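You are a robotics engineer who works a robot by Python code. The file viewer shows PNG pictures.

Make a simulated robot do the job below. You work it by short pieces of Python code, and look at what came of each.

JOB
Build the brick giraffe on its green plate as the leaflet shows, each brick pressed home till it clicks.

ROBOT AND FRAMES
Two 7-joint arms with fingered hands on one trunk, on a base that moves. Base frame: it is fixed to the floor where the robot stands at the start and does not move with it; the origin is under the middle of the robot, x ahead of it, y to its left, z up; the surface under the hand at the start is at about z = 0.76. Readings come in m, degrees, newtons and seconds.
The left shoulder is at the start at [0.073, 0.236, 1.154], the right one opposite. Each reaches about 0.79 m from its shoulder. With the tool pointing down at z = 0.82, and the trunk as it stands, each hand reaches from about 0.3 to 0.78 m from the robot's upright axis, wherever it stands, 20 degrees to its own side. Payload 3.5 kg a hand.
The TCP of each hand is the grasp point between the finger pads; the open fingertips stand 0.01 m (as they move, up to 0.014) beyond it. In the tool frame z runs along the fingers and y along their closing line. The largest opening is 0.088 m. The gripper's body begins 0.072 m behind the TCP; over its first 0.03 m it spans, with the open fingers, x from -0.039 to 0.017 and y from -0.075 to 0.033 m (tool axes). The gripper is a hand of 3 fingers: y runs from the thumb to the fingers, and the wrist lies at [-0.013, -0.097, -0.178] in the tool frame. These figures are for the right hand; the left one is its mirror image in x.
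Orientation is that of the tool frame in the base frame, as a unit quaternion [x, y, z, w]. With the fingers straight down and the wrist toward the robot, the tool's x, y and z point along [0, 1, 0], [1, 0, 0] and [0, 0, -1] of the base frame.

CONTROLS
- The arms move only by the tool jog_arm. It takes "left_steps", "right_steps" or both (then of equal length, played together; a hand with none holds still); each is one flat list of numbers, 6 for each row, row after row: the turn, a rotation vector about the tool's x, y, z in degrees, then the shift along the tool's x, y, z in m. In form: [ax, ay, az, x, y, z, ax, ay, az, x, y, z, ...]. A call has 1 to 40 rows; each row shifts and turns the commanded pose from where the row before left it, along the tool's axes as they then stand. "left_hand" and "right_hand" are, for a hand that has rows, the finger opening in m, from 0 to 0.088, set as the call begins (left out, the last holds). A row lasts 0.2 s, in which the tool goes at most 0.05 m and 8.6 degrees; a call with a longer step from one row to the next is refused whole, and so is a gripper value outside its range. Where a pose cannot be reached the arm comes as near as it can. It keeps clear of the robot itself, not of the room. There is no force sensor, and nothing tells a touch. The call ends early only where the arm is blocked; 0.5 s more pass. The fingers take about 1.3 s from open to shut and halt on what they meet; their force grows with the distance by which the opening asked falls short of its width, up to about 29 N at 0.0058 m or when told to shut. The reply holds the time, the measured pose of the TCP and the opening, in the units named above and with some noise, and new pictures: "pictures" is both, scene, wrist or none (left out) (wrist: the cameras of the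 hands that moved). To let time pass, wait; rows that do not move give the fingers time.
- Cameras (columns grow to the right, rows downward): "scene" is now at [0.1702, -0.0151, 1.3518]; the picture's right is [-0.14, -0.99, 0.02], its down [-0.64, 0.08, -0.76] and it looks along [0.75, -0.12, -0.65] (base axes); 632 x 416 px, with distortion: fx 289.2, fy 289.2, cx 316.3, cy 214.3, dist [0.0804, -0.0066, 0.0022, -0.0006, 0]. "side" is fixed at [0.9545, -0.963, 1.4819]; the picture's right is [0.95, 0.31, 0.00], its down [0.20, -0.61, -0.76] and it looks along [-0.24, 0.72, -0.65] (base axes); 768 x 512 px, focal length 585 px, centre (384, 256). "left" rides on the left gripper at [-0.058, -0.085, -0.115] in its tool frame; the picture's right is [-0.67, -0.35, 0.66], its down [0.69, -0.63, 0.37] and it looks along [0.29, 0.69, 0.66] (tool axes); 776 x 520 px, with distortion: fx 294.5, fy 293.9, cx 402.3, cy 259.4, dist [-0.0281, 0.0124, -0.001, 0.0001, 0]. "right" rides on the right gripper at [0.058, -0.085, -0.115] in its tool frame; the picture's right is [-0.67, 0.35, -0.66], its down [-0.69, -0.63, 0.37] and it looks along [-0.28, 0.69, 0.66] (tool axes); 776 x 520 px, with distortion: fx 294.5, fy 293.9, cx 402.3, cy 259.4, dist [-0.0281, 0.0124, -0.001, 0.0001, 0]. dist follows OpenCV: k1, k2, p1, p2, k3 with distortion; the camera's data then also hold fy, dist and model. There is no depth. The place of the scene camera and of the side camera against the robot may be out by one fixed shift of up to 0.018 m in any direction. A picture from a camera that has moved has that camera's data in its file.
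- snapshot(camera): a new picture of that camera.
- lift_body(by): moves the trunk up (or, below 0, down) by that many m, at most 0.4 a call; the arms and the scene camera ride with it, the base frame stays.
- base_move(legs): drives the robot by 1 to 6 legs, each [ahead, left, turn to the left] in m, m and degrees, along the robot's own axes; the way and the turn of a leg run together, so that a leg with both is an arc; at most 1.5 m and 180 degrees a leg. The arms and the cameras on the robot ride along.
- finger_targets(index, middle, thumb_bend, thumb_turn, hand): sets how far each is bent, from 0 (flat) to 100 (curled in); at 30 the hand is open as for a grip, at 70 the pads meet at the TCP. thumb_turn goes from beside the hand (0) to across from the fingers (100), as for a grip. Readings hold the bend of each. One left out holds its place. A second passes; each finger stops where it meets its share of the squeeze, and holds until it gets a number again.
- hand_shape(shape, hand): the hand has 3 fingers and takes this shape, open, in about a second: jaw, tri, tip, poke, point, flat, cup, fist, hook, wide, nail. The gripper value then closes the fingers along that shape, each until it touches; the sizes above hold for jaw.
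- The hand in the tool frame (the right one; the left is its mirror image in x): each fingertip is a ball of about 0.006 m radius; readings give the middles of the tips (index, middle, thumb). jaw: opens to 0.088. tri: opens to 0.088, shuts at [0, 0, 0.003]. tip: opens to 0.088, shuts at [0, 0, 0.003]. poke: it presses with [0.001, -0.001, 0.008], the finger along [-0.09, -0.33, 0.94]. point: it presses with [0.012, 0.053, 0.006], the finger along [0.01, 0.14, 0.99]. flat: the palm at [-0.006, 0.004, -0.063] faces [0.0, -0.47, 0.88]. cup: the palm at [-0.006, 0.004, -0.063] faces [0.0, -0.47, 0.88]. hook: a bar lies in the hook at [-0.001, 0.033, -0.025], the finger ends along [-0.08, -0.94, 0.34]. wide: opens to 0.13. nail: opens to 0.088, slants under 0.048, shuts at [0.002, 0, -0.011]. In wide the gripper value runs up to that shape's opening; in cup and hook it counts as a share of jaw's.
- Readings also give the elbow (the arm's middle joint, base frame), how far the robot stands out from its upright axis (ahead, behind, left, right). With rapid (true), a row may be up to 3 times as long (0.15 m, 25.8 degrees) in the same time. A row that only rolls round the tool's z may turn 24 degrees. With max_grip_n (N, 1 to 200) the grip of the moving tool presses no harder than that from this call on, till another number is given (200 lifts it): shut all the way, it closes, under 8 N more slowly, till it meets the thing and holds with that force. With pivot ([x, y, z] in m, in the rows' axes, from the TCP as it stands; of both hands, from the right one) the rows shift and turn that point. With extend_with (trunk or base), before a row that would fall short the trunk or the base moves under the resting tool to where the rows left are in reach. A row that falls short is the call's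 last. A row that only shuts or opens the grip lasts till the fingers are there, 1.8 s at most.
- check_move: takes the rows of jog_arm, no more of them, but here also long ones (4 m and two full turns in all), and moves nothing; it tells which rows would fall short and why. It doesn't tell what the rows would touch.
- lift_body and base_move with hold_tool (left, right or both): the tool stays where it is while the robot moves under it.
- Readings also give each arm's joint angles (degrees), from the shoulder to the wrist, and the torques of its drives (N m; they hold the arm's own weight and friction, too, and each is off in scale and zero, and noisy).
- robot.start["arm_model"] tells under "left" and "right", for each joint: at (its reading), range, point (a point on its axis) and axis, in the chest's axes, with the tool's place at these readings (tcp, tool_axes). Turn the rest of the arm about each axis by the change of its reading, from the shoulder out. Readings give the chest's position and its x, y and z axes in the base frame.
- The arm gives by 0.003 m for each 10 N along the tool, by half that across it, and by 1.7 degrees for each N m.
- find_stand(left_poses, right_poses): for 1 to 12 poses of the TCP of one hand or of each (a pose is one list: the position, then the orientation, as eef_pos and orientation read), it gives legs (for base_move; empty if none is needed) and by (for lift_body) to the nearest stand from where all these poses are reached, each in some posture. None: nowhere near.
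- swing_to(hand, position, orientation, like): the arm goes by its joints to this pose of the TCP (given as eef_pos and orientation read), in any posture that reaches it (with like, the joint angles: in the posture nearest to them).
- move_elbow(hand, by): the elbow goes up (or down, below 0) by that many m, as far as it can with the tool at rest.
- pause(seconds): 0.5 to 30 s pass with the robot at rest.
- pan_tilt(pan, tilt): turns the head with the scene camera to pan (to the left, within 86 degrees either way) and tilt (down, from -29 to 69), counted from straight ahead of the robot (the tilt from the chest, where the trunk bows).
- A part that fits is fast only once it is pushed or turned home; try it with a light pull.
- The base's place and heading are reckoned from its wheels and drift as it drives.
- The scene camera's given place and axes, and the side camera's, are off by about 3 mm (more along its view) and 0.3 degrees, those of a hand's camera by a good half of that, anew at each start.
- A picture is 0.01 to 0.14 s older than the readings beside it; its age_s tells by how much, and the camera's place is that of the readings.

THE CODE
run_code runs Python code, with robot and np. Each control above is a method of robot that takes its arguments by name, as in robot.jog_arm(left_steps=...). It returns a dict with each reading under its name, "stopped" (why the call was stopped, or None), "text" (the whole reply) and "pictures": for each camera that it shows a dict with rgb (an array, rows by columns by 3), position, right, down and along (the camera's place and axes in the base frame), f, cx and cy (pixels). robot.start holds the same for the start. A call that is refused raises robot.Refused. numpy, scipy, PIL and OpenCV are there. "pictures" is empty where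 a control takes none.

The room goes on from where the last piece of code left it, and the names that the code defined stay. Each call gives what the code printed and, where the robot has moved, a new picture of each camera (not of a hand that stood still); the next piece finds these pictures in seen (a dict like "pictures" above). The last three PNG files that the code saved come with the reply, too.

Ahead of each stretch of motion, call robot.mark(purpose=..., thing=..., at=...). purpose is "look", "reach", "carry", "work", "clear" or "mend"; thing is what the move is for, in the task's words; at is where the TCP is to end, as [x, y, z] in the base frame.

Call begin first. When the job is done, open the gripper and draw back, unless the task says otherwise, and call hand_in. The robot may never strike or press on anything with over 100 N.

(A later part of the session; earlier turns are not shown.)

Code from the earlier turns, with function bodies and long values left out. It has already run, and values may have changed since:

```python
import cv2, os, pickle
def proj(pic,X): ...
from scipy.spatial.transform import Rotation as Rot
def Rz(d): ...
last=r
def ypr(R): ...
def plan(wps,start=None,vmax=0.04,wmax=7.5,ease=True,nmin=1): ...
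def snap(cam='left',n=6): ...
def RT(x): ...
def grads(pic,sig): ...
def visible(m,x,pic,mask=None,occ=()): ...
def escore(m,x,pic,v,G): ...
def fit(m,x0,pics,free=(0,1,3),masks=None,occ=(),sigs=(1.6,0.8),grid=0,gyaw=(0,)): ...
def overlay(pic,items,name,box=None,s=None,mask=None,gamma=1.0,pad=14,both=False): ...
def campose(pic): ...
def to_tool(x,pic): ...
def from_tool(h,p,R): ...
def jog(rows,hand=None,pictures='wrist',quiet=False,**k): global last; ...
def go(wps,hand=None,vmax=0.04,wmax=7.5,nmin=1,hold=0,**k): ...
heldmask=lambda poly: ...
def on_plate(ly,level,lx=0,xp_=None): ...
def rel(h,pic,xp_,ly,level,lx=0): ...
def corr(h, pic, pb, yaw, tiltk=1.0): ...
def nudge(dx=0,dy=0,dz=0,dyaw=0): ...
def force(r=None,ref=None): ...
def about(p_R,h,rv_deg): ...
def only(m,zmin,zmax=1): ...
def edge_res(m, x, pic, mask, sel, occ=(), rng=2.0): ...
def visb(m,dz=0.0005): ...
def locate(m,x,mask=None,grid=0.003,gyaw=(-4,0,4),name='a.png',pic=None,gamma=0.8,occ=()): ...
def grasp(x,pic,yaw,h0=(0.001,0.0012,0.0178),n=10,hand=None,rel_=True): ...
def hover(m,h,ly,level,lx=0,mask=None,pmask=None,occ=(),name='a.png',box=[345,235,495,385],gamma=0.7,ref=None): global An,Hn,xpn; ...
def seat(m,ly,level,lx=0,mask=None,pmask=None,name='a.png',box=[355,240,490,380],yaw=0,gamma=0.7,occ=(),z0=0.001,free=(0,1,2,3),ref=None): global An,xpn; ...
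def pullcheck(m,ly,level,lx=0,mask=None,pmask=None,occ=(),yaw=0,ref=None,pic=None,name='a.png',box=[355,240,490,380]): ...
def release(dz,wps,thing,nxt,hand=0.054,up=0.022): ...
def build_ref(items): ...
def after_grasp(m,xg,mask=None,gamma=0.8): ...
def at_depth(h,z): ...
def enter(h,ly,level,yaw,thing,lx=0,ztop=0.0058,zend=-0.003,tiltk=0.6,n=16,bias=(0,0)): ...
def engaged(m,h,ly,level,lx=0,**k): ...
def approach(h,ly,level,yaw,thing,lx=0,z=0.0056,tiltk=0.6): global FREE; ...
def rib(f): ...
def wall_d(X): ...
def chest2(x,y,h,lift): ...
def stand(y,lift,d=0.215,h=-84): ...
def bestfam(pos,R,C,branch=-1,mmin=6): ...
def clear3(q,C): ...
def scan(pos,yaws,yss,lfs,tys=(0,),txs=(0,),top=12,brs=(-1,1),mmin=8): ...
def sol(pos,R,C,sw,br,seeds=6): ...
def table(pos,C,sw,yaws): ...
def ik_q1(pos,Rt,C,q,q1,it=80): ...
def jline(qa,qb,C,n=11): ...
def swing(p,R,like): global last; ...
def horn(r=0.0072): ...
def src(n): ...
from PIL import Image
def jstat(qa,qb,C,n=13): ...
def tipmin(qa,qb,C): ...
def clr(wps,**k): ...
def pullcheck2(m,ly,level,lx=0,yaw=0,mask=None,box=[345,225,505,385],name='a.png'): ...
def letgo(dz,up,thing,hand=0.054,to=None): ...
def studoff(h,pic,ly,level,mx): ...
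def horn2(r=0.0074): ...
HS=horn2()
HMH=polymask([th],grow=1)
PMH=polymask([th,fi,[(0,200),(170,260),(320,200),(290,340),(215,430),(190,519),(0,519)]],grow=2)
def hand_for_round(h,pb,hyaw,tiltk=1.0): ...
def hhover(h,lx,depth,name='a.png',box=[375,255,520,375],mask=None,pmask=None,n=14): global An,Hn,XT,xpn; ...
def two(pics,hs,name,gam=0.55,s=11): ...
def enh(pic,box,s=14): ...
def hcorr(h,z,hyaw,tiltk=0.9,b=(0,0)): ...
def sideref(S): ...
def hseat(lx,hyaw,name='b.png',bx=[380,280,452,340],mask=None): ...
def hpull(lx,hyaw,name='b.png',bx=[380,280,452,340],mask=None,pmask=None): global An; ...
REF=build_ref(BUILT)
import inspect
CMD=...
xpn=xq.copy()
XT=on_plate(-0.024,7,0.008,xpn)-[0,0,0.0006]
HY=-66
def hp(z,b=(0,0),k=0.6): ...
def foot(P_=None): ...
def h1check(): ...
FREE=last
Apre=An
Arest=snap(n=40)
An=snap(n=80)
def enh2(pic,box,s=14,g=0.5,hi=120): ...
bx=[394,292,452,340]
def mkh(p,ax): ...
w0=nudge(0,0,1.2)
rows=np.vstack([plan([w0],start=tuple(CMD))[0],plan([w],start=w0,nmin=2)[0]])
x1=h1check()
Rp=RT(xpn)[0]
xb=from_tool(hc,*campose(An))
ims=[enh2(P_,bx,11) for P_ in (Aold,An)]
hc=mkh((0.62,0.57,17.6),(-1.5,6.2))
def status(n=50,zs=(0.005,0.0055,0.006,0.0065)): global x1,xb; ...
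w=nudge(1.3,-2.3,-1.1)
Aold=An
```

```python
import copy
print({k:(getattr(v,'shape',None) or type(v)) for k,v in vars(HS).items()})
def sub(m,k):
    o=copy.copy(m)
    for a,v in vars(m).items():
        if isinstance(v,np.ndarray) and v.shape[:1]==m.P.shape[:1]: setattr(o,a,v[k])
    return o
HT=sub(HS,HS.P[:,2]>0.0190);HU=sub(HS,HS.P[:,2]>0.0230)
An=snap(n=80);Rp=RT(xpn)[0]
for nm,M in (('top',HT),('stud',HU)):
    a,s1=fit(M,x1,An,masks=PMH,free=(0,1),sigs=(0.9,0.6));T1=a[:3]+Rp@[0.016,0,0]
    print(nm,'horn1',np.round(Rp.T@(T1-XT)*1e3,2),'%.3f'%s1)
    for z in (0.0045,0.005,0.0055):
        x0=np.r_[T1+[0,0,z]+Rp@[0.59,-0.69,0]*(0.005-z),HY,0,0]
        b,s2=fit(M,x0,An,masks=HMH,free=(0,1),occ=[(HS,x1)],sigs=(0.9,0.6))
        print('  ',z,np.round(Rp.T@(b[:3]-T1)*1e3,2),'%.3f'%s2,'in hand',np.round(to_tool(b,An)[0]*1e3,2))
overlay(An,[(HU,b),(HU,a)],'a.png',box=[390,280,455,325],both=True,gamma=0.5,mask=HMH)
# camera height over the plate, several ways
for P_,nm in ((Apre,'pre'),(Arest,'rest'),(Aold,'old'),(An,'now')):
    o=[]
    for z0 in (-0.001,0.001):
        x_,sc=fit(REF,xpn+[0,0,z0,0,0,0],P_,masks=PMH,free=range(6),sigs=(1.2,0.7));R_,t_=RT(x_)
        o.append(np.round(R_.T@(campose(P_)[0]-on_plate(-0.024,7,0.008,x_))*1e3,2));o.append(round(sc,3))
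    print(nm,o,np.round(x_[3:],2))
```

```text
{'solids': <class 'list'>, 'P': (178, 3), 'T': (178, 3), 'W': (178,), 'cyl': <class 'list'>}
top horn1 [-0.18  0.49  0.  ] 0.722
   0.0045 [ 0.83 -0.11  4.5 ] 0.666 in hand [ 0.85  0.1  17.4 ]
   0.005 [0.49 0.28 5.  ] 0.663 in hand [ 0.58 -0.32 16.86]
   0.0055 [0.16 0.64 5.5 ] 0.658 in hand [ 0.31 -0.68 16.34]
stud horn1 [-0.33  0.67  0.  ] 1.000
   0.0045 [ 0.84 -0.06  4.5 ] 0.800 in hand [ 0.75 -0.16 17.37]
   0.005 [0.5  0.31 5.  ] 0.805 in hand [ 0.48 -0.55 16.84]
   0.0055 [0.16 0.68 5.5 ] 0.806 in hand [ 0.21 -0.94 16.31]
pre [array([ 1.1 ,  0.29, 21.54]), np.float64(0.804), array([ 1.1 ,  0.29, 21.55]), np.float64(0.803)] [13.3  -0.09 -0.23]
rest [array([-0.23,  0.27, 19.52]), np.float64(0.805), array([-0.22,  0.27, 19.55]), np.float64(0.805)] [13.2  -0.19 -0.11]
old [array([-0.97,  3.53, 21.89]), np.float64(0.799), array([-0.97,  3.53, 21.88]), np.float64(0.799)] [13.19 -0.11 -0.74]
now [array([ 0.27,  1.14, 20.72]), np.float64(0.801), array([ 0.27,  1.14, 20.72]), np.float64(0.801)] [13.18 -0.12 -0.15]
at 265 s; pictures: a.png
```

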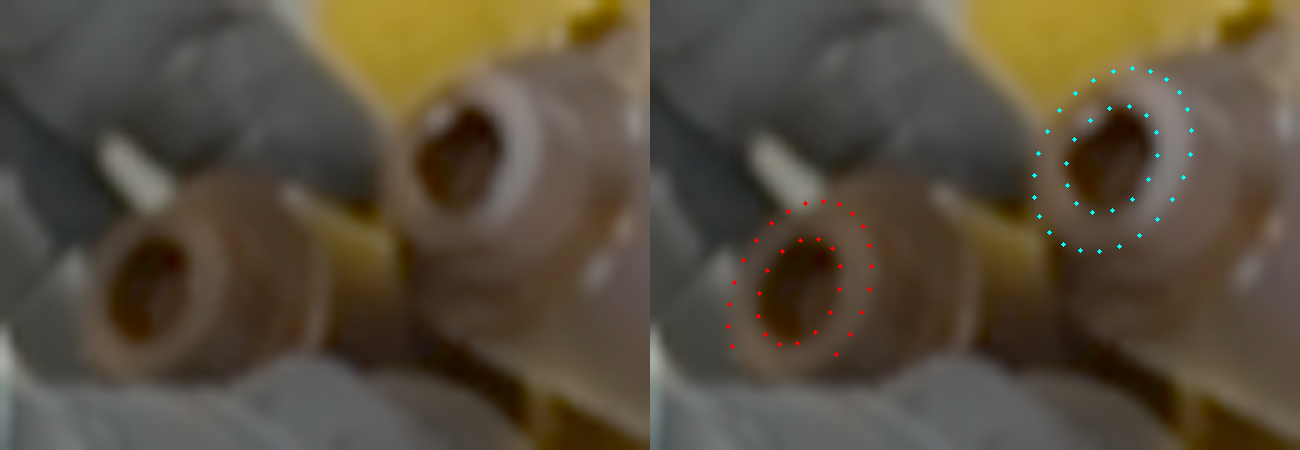

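```python
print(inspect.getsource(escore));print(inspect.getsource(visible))
def leanfit(P_,z,nm):
    x_,sc=fit(REF,xpn,P_,masks=PMH,free=range(6),sigs=(1.2,0.7));R_,t_=RT(x_)
    T0=on_plate(-0.024,7,0.008,x_)-[0,0,0.0006]
    e=Rot.from_matrix(R_@Rz(HY-x_[3])).as_euler('ZYX',degrees=True)
    a,s1=fit(HS,np.r_[T0+R_@[-0.016,0,0],e],P_,masks=PMH,free=(0,1),sigs=(0.9,0.6))
    at,s1=fit(HT,a,P_,masks=PMH,free=(0,1),sigs=(0.9,0.6))
    b,s2=fit(HT,np.r_[T0+[0,0,z],e],P_,masks=HMH,free=(0,1),grid=0.003,occ=[(HS,a)],sigs=(0.9,0.6))
    print(nm,'h1 full',np.round(R_.T@(a[:3]-T0)*1e3+[16,0,0],2),'h1 top',np.round(R_.T@(at[:3]-T0)*1e3+[16,0,0],2),'h2 top',np.round(R_.T@(b[:3]-T0)*1e3,2),'in hand',np.round(to_tool(b,P_)[0]*1e3,2))
    G=grads(P_,0.6);top=b[:3]+RT(b)[0][:,2]*0.022;out=[]
    L=np.arange(-8,8.1,1);Z=np.zeros((len(L),len(L)))
    HB=sub(HS,HS.P[:,2]<0.018)
    for i,lx_ in enumerate(L):
        for j,ly_ in enumerate(L):
            Rr=R_@Rot.from_rotvec(np.radians([-ly_,lx_,0])).as_matrix()@Rz(HY-x_[3]);y=np.r_[top-Rr[:,2]*0.022,Rot.from_matrix(Rr).as_euler('ZYX',degrees=True)]
            if i==0 and j==0: v=visible(HB,b,P_,HMH,[(HS,a)])
            Z[i,j]=escore(HB,y,P_,v,G)
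    i,j=np.unravel_index(Z.argmax(),Z.shape);print('  pts',v.sum(),'best lean',L[i],L[j],'%.3f'%Z.max())
    return Z,b,a
import matplotlib
Zs=[leanfit(P_,z,nm) for P_,z,nm in ((Apre,0.0046,'pre'),(Arest,0.0044,'rest'),(An,0.0044,'now'))]
Image.fromarray(np.hstack([cv2.resize(np.uint8(np.clip((Z-Z.min())/(Z.max()-Z.min()),0,1)**2*255),None,fx=20,fy=20,interpolation=cv2.INTER_NEAREST) for Z,_,_ in Zs])).save('c.png')
overlay(An,[(HS,Zs[2][1]),(HS,Zs[2][2])],'a.png',box=[392,285,456,335],both=True,gamma=0.45,mask=HMH)
```

```text
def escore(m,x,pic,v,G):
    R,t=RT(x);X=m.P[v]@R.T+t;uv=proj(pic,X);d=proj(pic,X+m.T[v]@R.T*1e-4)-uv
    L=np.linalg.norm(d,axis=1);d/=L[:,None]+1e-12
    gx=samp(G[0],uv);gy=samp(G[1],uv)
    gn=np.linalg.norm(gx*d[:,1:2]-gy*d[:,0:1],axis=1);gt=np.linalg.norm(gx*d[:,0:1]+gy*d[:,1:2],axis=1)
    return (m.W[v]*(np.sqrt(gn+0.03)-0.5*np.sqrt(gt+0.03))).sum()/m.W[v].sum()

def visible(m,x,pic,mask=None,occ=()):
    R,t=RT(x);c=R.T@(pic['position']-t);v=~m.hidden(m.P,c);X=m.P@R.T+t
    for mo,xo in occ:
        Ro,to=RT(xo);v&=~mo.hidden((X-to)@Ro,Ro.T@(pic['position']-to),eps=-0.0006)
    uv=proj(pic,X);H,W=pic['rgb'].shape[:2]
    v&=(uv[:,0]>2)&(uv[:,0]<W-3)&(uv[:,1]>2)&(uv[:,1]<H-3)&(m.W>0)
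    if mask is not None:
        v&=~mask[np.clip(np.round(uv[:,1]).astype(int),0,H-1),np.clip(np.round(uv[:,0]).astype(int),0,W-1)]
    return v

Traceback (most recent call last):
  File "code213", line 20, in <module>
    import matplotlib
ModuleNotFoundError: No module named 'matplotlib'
at 265 s; pictures: none, as the robot has not moved
```

```python
Zs=[leanfit(P_,z,nm) for P_,z,nm in ((Apre,0.0046,'pre'),(Arest,0.0044,'rest'),(An,0.0044,'now'))]
Image.fromarray(np.hstack([cv2.resize(np.uint8(np.clip((Z-Z.min())/(Z.max()-Z.min()),0,1)**2*255),None,fx=20,fy=20,interpolation=cv2.INTER_NEAREST) for Z,_,_ in Zs])).save('c.png')
overlay(An,[(HS,Zs[2][1]),(HS,Zs[2][2])],'a.png',box=[392,285,456,335],both=True,gamma=0.45,mask=HMH)
```

```text
pre h1 full [ 0.38  0.09 -0.  ] h1 top [ 0.2  -0.12 -0.  ] h2 top [ 2.15 -1.55  4.59] in hand [ 0.93  1.36 17.61]
  pts 14 best lean 1.0 7.0 0.798
rest h1 full [ 0.46  0.17 -0.  ] h1 top [ 0.33  0.   -0.  ] h2 top [ 0.78 -1.92  4.39] in hand [ 0.79  1.73 15.8 ]
  pts 9 best lean 3.0 2.0 0.866
now h1 full [0.17 0.41 0.  ] h1 top [0.   0.13 0.  ] h2 top [ 0.79 -0.02  4.4 ] in hand [ 0.66 -0.18 16.95]
  pts 11 best lean 0.0 6.0 0.661
at 265 s; pictures: c.png, a.png
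```

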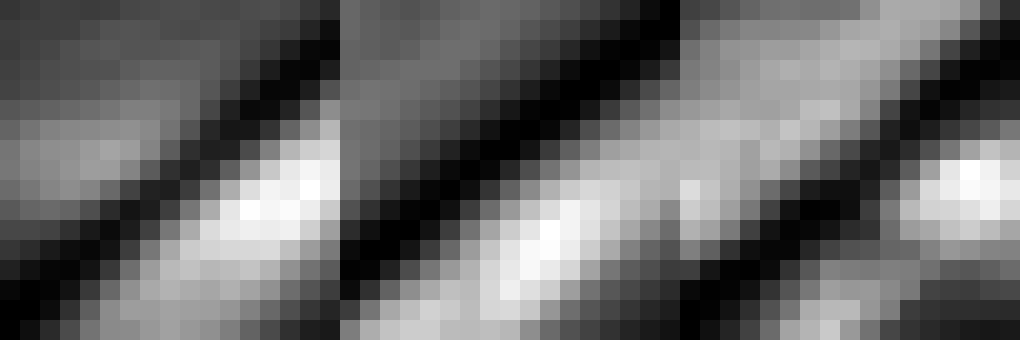

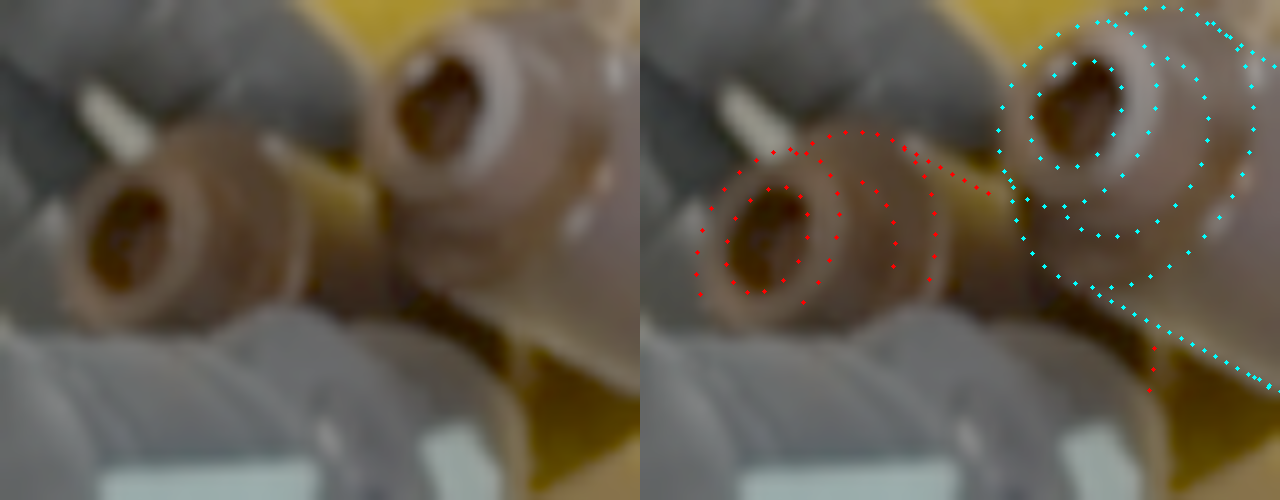

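```python
FREE=last;Aold=An
w1=nudge(-0.75,0.25,0.2);w2=nudge(-0.75,0.25,-4.3)
robot.mark(purpose="carry",thing="second brown horn brick",at=list(map(float,w2[0])))
rows=np.vstack([plan([w1],start=tuple(CMD))[0],np.zeros((1,6)),plan([w2],start=w1,nmin=2)[0]])
r=jog(rows);print('force',np.round(force(ref=FREE),1))
def st2(zs=(0.0,0.001,0.002,0.003,0.0044),n=50):
    global An,X6,x1
    An=snap(n=n);P_=An
    X6,sc=fit(REF,xpn,P_,masks=PMH,free=range(6),sigs=(1.5,1.0,0.7));R_,t_=RT(X6)
    T0=on_plate(-0.024,7,0.008,X6)-[0,0,0.0006]
    print('plate',X6,'%.3f'%sc,'TCP over nominal seat',np.round(R_.T@(campose(P_)[0]-T0)*1e3-[0,0,0.6],2))
    e=Rot.from_matrix(R_@Rz(HY-X6[3])).as_euler('ZYX',degrees=True)
    a,s1=fit(HS,np.r_[T0+R_@[-0.016,0,0],e],P_,masks=PMH,free=(0,1),sigs=(0.9,0.6));x1=a
    at,s1=fit(HT,a,P_,masks=PMH,free=(0,1),sigs=(0.9,0.6));T1=at[:3]+R_@[0.016,0,0]
    print('h1 top',np.round(R_.T@(T1-T0)*1e3,2))
    for z in zs:
        b,s2=fit(HT,np.r_[T1+[0,0,z],e],P_,masks=HMH,free=(0,1),grid=0.003,occ=[(HS,a)],sigs=(0.9,0.6))
        print(' z',z,'h2 top vs h1 target',np.round(R_.T@(b[:3]-T1)*1e3,2),'%.3f'%s2,'in hand',np.round(to_tool(b,P_)[0]*1e3,2))
    b,s2=max((fit(HT,np.r_[T1+[0,0,z],e],P_,masks=HMH,free=(2,),occ=[(HS,a)],sigs=(1.0,0.6)) for z in (0,0.002,0.004)),key=lambda o:o[1])
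    print('on axis z %.2f'%((b[2]-T1[2])*1e3),'%.3f'%s2,'in hand',np.round(to_tool(b,P_)[0]*1e3,2),'tips',last['left_fingertips'])
    overlay(An,[(HS,np.r_[T1,e]),(HS,a)],'a.png',box=[385,275,480,345],both=True,gamma=0.5,mask=HMH)
    Image.fromarray(np.hstack([enh2(Q,bx,11) for Q in (Aold,An)])).save('c.png')
st2()
```

```text
t 266.0 stop None p [ 0.9727 -0.0287  0.9179] ypr [-65.55  -4.91  -1.18] w 0.0086 
 q [-14.4, 102.9, -77.2, 58.3, 46.8, 60.8, 47.3] elb [0.7193, 0.0398, 1.2671] 
 tq [0.62, 13.27, -0.79, -3.59, 0.31, 0.06, 0.05] tips [[-0.0052, 0.0083, 0.0026], [0.0087, 0.008, 0.003], [-0.0013, -0.0135, 0.0023]] 
 base [0.1787, 0.0003, -84.0] chest [0.1832, 0.0121, 1.2304]
 cam-pose [ 0.9727 -0.0278  0.9183] [-65.63  -4.86  -1.15] | err mm [-1.9  3.8  1.8] deg [-0.04 -0.29  0.15] sw -5
force [-1.3  1.5  3.9]
plate [ 0.9611 -0.0083  0.7585 13.1653 -0.0814 -0.025 ] 0.812 TCP over nominal seat [-0.89  2.23 19.35]
h1 top [ 0.21  0.01 -0.  ]
 z 0.0 h2 top vs h1 target [ 2.31 -1.57 -0.  ] 0.677 in hand [ 3.05  2.7  20.19]
 z 0.001 h2 top vs h1 target [ 1.6  -0.75  1.  ] 0.676 in hand [ 2.49  1.84 19.13]
 z 0.002 h2 top vs h1 target [0.88 0.07 2.  ] 0.672 in hand [ 1.92  0.98 18.06]
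 z 0.003 h2 top vs h1 target [-0.25  1.15  3.  ] 0.659 in hand [ 0.99 -0.22 16.98]
 z 0.0044 h2 top vs h1 target [-1.3   2.36  4.4 ] 0.662 in hand [ 0.17 -1.48 15.48]
on axis z 1.98 0.576 in hand [ 1.04  0.88 18.09] tips [[-0.0052, 0.0083, 0.0026], [0.0087, 0.008, 0.003], [-0.0013, -0.0135, 0.0023]]
at 266 s; pictures: scene, side, a.png, c.png
```

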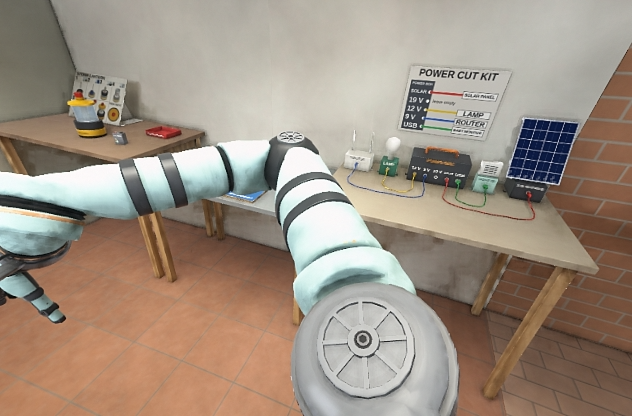

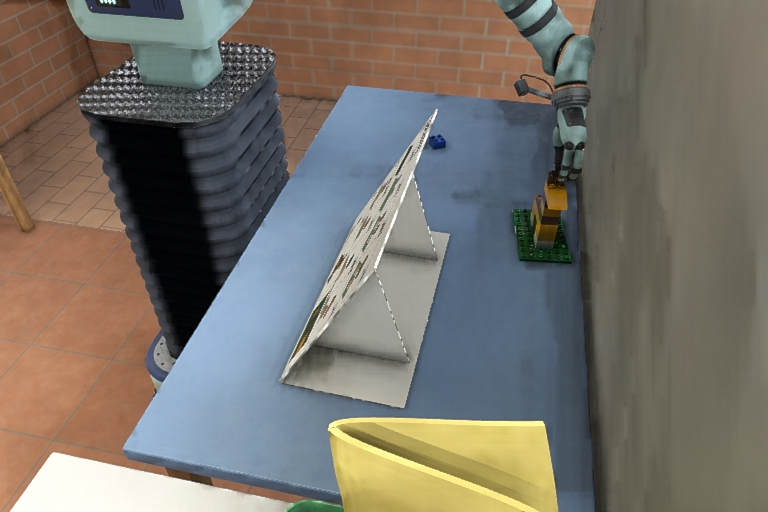

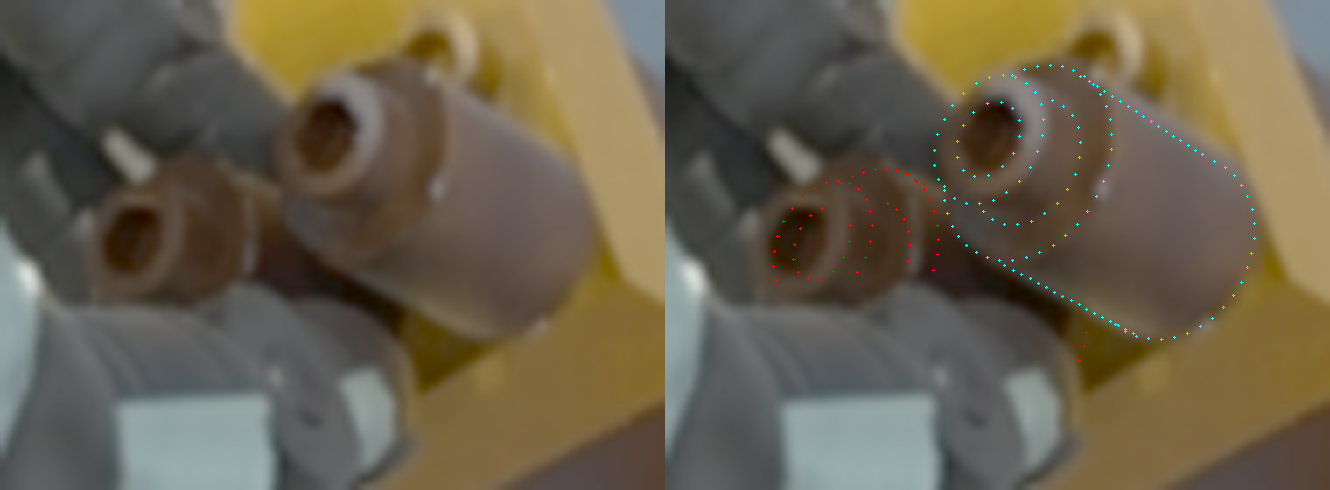

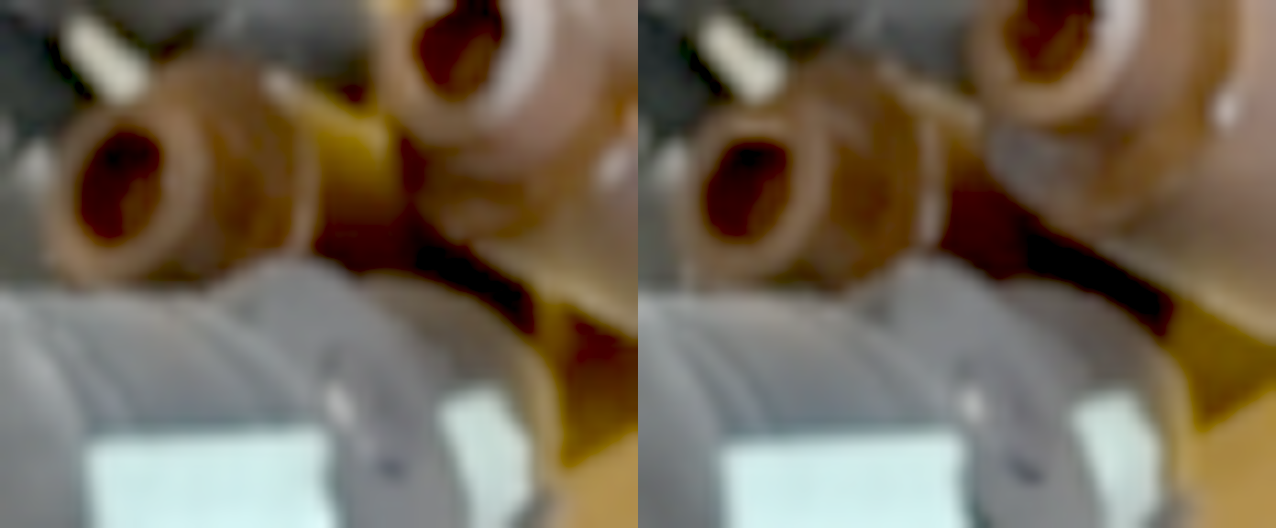

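```python
print('spread',An['spread'],Aold['spread'])
def relpose(P_):
    x_,sc=fit(REF,X6,P_,masks=PMH,free=range(6),sigs=(1.2,0.7));return x_
def motion(Pa,Pb,show=False):
    xa=relpose(Pa);R_,t_=RT(xa)
    v=visible(REF,xa,Pa,PMH);X=REF.P[v]@R_.T+t_;uv=proj(Pa,X)
    ga=cv2.GaussianBlur(cv2.cvtColor(Pa['rgb'],cv2.COLOR_RGB2GRAY),(0,0),0.6);gb=cv2.GaussianBlur(cv2.cvtColor(Pb['rgb'],cv2.COLOR_RGB2GRAY),(0,0),0.6)
    m=np.zeros(ga.shape,np.uint8)
    for u in uv:cv2.circle(m,(int(round(u[0])),int(round(u[1]))),2,255,-1)
    m[cv2.dilate(PMH.astype(np.uint8),np.ones((13,13)))>0]=0;m[280:340,395:446]=0
    c=cv2.goodFeaturesToTrack(ga,300,0.03,5,mask=m,blockSize=5)[:,0]
    k=np.argmin(np.linalg.norm(c[:,None]-uv[None],axis=2),1);dep=(X[k]-Pa['position'])@Pa['along']
    m2=np.zeros(ga.shape,np.uint8);m2[5:120,500:640]=255
    c2=cv2.goodFeaturesToTrack(ga,12,0.1,6,mask=m2,blockSize=5)[:,0]
    K=np.array([[294.5,0,402.3],[0,293.9,259.4],[0,0,1]]);D=np.array([-0.0281,0.0124,-0.001,0.0001,0])
    al=np.vstack([c,c2]).astype(np.float32);n=cv2.undistortPoints(al[:,None],K,D)[:,0]
    M=np.array([Pa['right'],Pa['down'],Pa['along']]);d=np.c_[n,np.ones(len(n))]@M
    dep=np.r_[dep,(0.762-Pa['position'][2])/d[len(c):,2]];Xs=Pa['position']+d*dep[:,None]
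    nb,st,er=cv2.calcOpticalFlowPyrLK(ga,gb,al[:,None],None,winSize=(9,9),maxLevel=2,criteria=(3,50,0.001));nb=nb[:,0];ok=st[:,0]>0
    p0,R0=campose(Pa)
    def res(y):
        Rr=Rot.from_rotvec(np.radians(y[3:])).as_matrix();Q=dict(Pa);Q['position']=p0+y[:3]*1e-3+Rr@(Pa['position']-p0)
        Q['right'],Q['down'],Q['along']=M@Rr.T
        return (proj(Q,Xs[ok])-nb[ok]).ravel()
    from scipy.optimize import least_squares
    o=least_squares(res,np.zeros(6),loss='soft_l1',f_scale=0.15);cov=np.linalg.inv(o.jac.T@o.jac)*np.median(np.abs(o.fun))**2*2.2
    print('TCP moved (plate axes)',np.round(R_.T@o.x[:3],2),'rot',np.round(o.x[3:],2),'sd',np.round(np.sqrt(np.diag(cov))[:3],2),'n',ok.sum(),'res %.2f'%np.median(np.abs(o.fun)),'| kin',np.round(R_.T@(campose(Pb)[0]-p0)*1e3,2))
for a_,b_ in ((Apre,Arest),(Arest,Aold),(Aold,An),(Arest,An),(Apre,An)): motion(a_,b_)
```

```text
spread [0. 0. 0.] [0. 0. 0.]
TCP moved (plate axes) [-1.05 -0.17 -2.19] rot [-0.05 -0.04  0.07] sd [0.29 0.18 0.35] n 211 res 0.47 | kin [-1.1  -1.38 -3.14]
TCP moved (plate axes) [0.3  0.96 1.8 ] rot [-2.55 -0.49  0.45] sd [0.49 0.42 0.55] n 172 res 0.59 | kin [-1.35  2.51  2.26]
TCP moved (plate axes) [-1.05  0.91 -1.56] rot [0.03 0.02 0.02] sd [0.36 0.17 0.41] n 194 res 0.51 | kin [-0.11  1.42 -2.51]
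TCP moved (plate axes) [-0.67  1.65  0.03] rot [-2.5  -0.48  0.4 ] sd [0.47 0.41 0.61] n 175 res 0.61 | kin [-1.46  3.93 -0.25]
TCP moved (plate axes) [-1.6   1.37 -2.57] rot [-2.51 -0.5   0.58] sd [0.43 0.26 0.43] n 200 res 0.57 | kin [-2.55  2.55 -3.39]
at 266 s; pictures: none, as the robot has not moved
```

```python
Aold=An
w1=nudge(0.15,-1.0,-0.5);w2=nudge(0.15,-1.0,-3.5)
robot.mark(purpose="work",thing="second brown horn brick",at=list(map(float,w2[0])))
rows=np.vstack([plan([w1],start=tuple(CMD))[0],plan([w2],start=w1,nmin=2)[0]])
r=jog(rows);print('force',np.round(force(ref=FREE),1));st2();motion(Aold,An)
```

```text
t 266.8 stop None p [ 0.9716 -0.0303  0.914 ] ypr [-65.55  -4.91  -1.18] w 0.0088 
 q [-14.1, 102.3, -77.1, 57.7, 46.5, 60.4, 47.5] elb [0.721, 0.0379, 1.2663] 
 tq [0.45, 12.85, -1.07, -3.06, 0.07, 0.04, 0.11] tips [[-0.0052, 0.0083, 0.0026], [0.0087, 0.008, 0.003], [-0.0007, -0.0132, 0.0018]] 
 base [0.1787, 0.0003, -84.0] chest [0.1829, 0.0121, 1.2304]
 cam-pose [ 0.973  -0.0306  0.9157] [-65.6   -5.07  -1.12] | err mm [-2.1  2.   2.7] deg [-0.22 -0.4   0.19] sw -4
force [0.2 1.1 3.8]
plate [ 0.9621 -0.0112  0.7586 13.1539 -0.1393 -0.1857] 0.806 TCP over nominal seat [-1.49  2.13 16.6 ]
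h1 top [ 0.23 -0.04 -0.  ]
 z 0.0 h2 top vs h1 target [-0.23  0.51  0.  ] 0.692 in hand [ 1.5   0.45 17.27]
 z 0.001 h2 top vs h1 target [-0.93  1.35  1.01] 0.691 in hand [ 0.96 -0.42 16.2 ]
 z 0.002 h2 top vs h1 target [-1.64  2.15  2.01] 0.689 in hand [ 0.4  -1.25 15.14]
 z 0.003 h2 top vs h1 target [-2.32  2.97  3.02] 0.683 in hand [-0.13 -2.11 14.07]
 z 0.0044 h2 top vs h1 target [-3.22  4.13  4.42] 0.671 in hand [-0.82 -3.3  12.57]
on axis z -0.49 0.662 in hand [ 1.64  0.95 17.81] tips [[-0.0052, 0.0083, 0.0026], [0.0087, 0.008, 0.003], [-0.0007, -0.0132, 0.0018]]
TCP moved (plate axes) [-0.58 -0.17 -2.55] rot [-0.01  0.02  0.03] sd [0.36 0.17 0.39] n 172 res 0.42 | kin [-0.39 -2.76 -2.63]
at 267 s; pictures: scene, left, side, a.png, c.png
```

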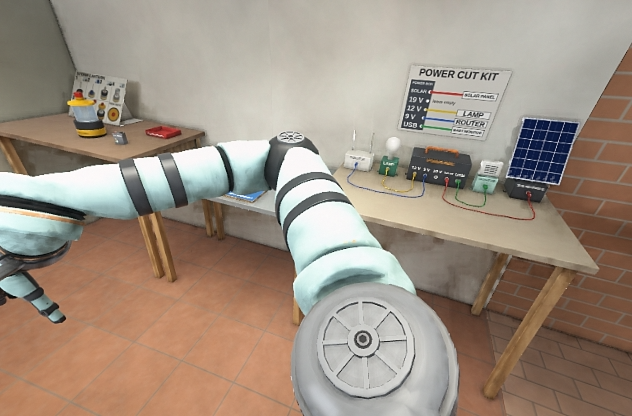

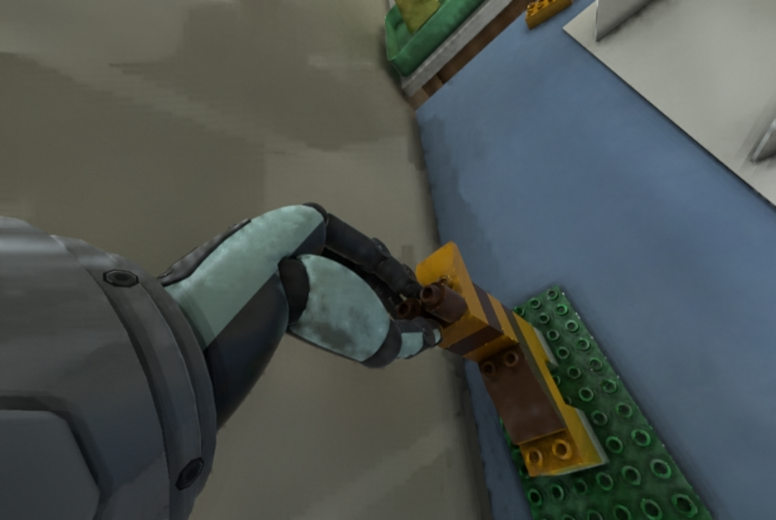

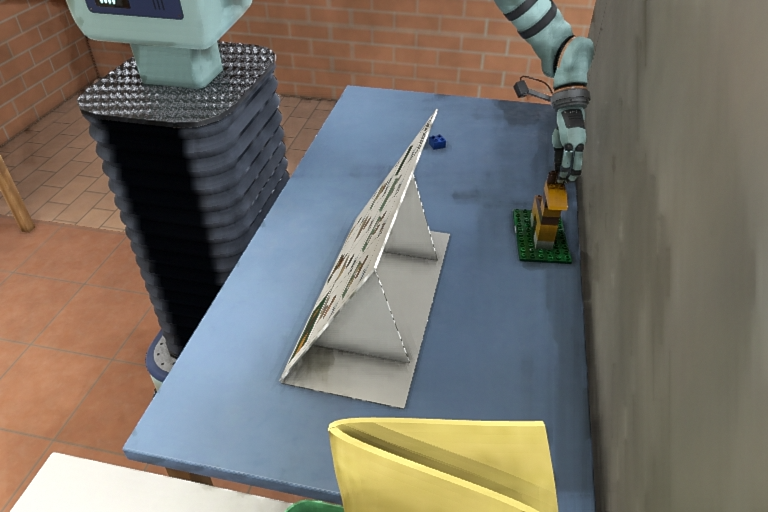

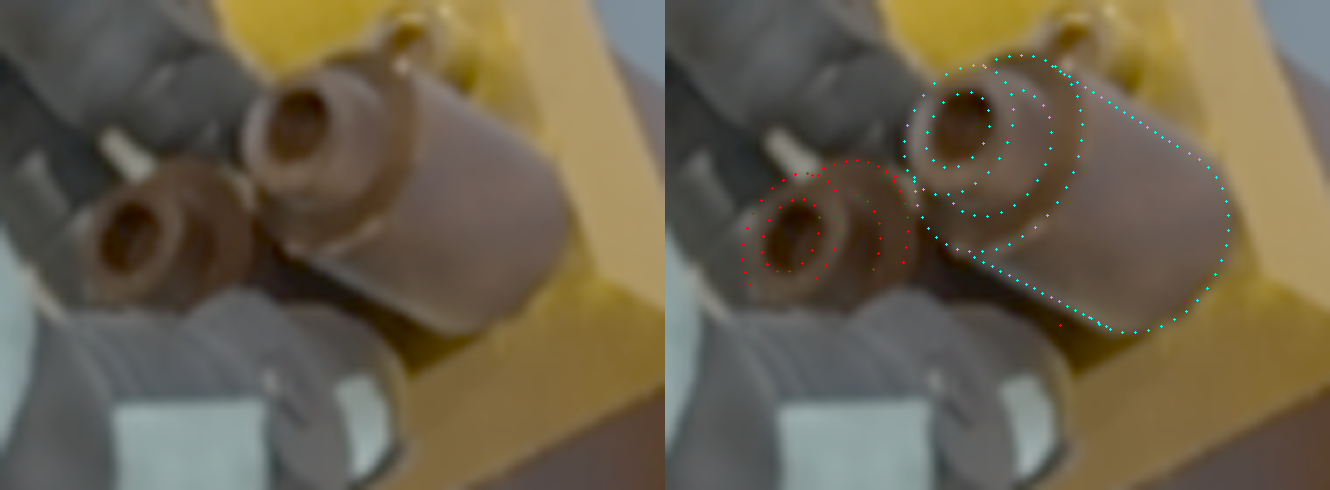

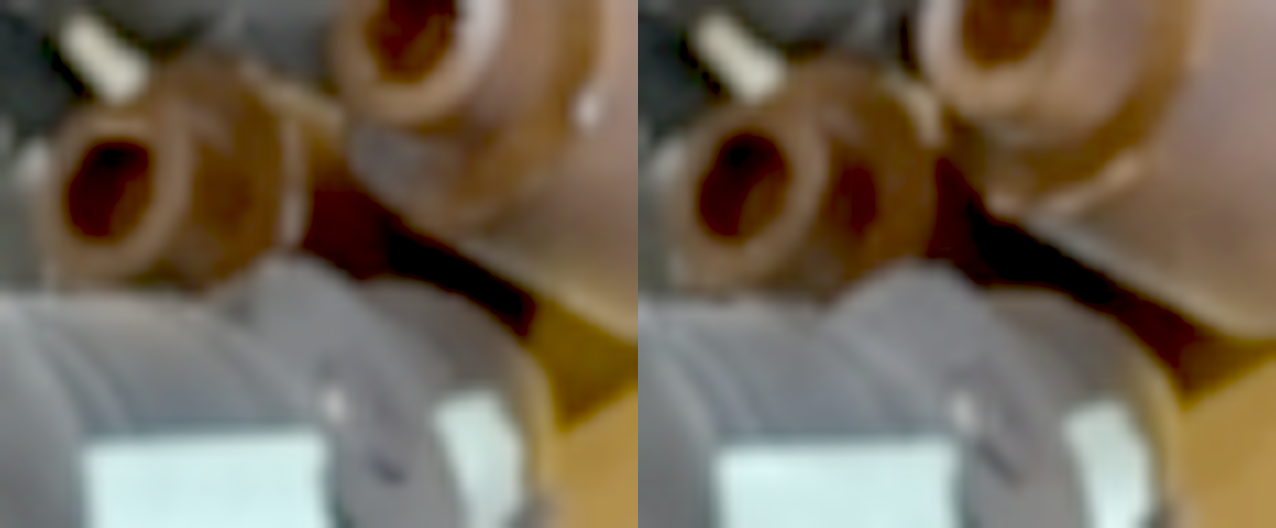

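```python
Aold=An
w=nudge(0.3,0,-6.0)
robot.mark(purpose="work",thing="second brown horn brick",at=list(map(float,w[0])))
rows=np.vstack([np.zeros((1,6)),plan([w],start=tuple(CMD),nmin=3)[0]])
r=jog(rows,hand=0,max_grip_n=15);print('force',np.round(force(ref=FREE),1));st2(zs=(-0.001,0,0.001));motion(Aold,An)
```

```text
t 267.7 stop None p [ 0.9724 -0.0296  0.9134] ypr [-65.56  -5.07  -0.98] w 0.0083 
 q [-14.0, 101.9, -77.0, 57.4, 46.5, 60.2, 47.5] elb [0.7229, 0.0391, 1.2658] 
 tq [0.01, 6.96, -1.35, -1.11, -0.71, -0.43, 0.04] tips [[-0.0034, 0.0085, 0.0032], [0.0087, 0.008, 0.003], [0.0001, -0.0118, 0.0018]] 
 base [0.1788, 0.0003, -84.0] chest [0.1804, 0.0116, 1.2297]
 cam-pose [ 0.9735 -0.0309  0.9131] [-65.58  -5.11  -1.09] | err mm [-1.9  1.6  6.2] deg [-0.24 -0.44  0.21] sw -4
force [-1.9  2.4 16.3]
plate [ 0.9628 -0.0112  0.7577 13.173  -0.0802 -0.1164] 0.807 TCP over nominal seat [-1.84  2.07 14.95]
h1 top [ 0.27 -0.17 -0.  ]
 z -0.001 h2 top vs h1 target [ 0.48 -0.56 -1.  ] 0.663 in hand [ 2.33  1.81 16.73]
 z 0 h2 top vs h1 target [-0.24  0.3   0.  ] 0.667 in hand [ 1.78  0.91 15.65]
 z 0.001 h2 top vs h1 target [-0.93  1.14  1.  ] 0.655 in hand [ 1.24  0.04 14.58]
on axis z -0.34 0.659 in hand [ 1.95  1.22 16.01] tips [[-0.0034, 0.0085, 0.0032], [0.0087, 0.008, 0.003], [0.0001, -0.0118, 0.0018]]
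TCP moved (plate axes) [-0.34 -0.02 -1.72] rot [-0.09 -0.15  0.04] sd [0.18 0.12 0.2 ] n 187 res 0.32 | kin [ 0.41 -0.39 -2.52]
at 268 s; pictures: scene, side, a.png, c.png
```

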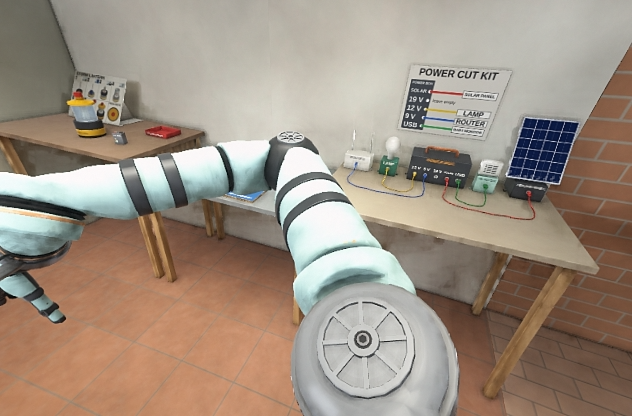

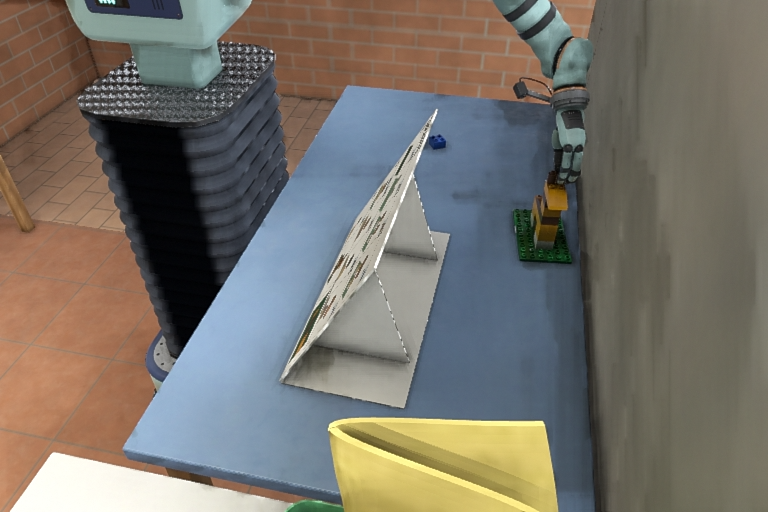

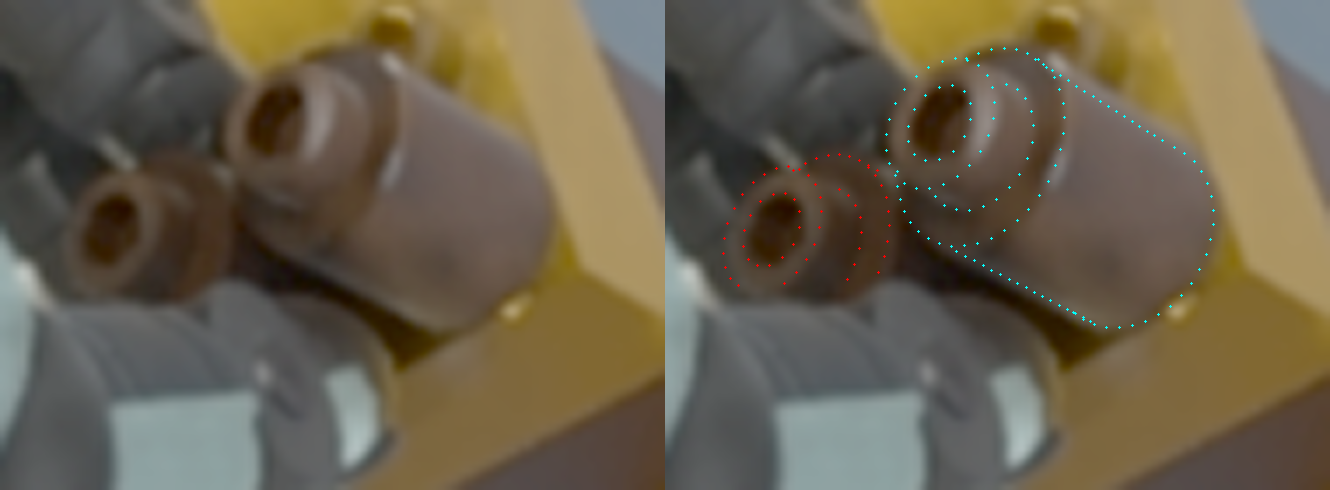

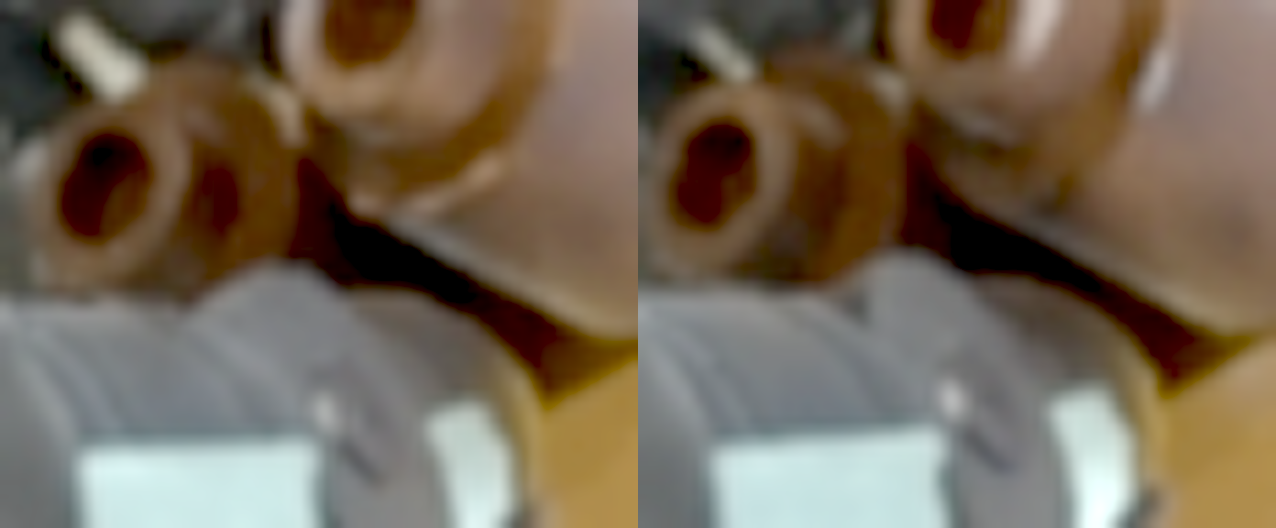

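```python
Aold=An;Xpress=X6.copy()
w=nudge(0.3,0,12.0)
robot.mark(purpose="work",thing="second brown horn brick",at=list(map(float,w[0])))
r=go([w],nmin=3,hand=0,max_grip_n=7);print('force',np.round(force(ref=FREE),1));st2(zs=(-0.001,0,0.001,0.002));motion(Aold,An)
print('stud rose (odometry) %.1f'%((on_plate(-0.024,7,0.008,X6)-on_plate(-0.024,7,0.008,xpn))[2]*1e3))
overlay(An,[(REF,X6)],'b.png',both=True,gamma=0.6,mask=PMH)
```

```text
t 268.8 stop None p [ 0.9729 -0.0309  0.9199] ypr [-65.55  -4.8   -1.16] w 0.0082 
 q [-14.6, 103.2, -77.1, 58.5, 46.8, 60.8, 47.3] elb [0.7214, 0.0365, 1.2741] 
 tq [0.95, 14.54, -0.69, -4.38, 0.37, 0.36, 0.26] tips [[-0.0049, 0.0092, 0.0032], [0.0087, 0.008, 0.003], [-0.0007, -0.0131, 0.0024]] 
 base [0.1788, 0.0003, -84.0] chest [0.1823, 0.0115, 1.2294]
 cam-pose [ 0.974  -0.0284  0.9195] [-65.59  -4.92  -1.19] | err mm [-1.6  4.   0.6] deg [-0.11 -0.27  0.19] sw -5
force [-1.4  1.6  1.4]
plate [ 0.9646 -0.0134  0.7626 11.9548 -0.1236 -2.2438] 0.823 TCP over nominal seat [-1.62  1.16 15.75]
h1 top [ 0.   -0.41 -0.02]
 z -0.001 h2 top vs h1 target [ 0.44 -0.4  -1.02] 0.751 in hand [ 1.84  1.55 17.45]
 z 0 h2 top vs h1 target [-0.23  0.35  0.01] 0.750 in hand [ 1.34  0.72 16.39]
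 z 0.001 h2 top vs h1 target [-0.89  1.12  1.05] 0.719 in hand [ 0.83 -0.12 15.32]
 z 0.002 h2 top vs h1 target [-1.66  1.91  2.08] 0.713 in hand [ 0.24 -1.01 14.25]
on axis z -0.43 0.746 in hand [ 1.49  1.08 16.85] tips [[-0.0049, 0.0092, 0.0032], [0.0087, 0.008, 0.003], [-0.0007, -0.0131, 0.0024]]
TCP moved (plate axes) [0.15 0.6  2.08] rot [1.55 0.72 0.89] sd [0.53 0.59 0.66] n 176 res 0.58 | kin [1.12 2.29 6.39]
stud rose (odometry) 4.3
at 269 s; pictures: scene, left, side, a.png, c.png, b.png
```

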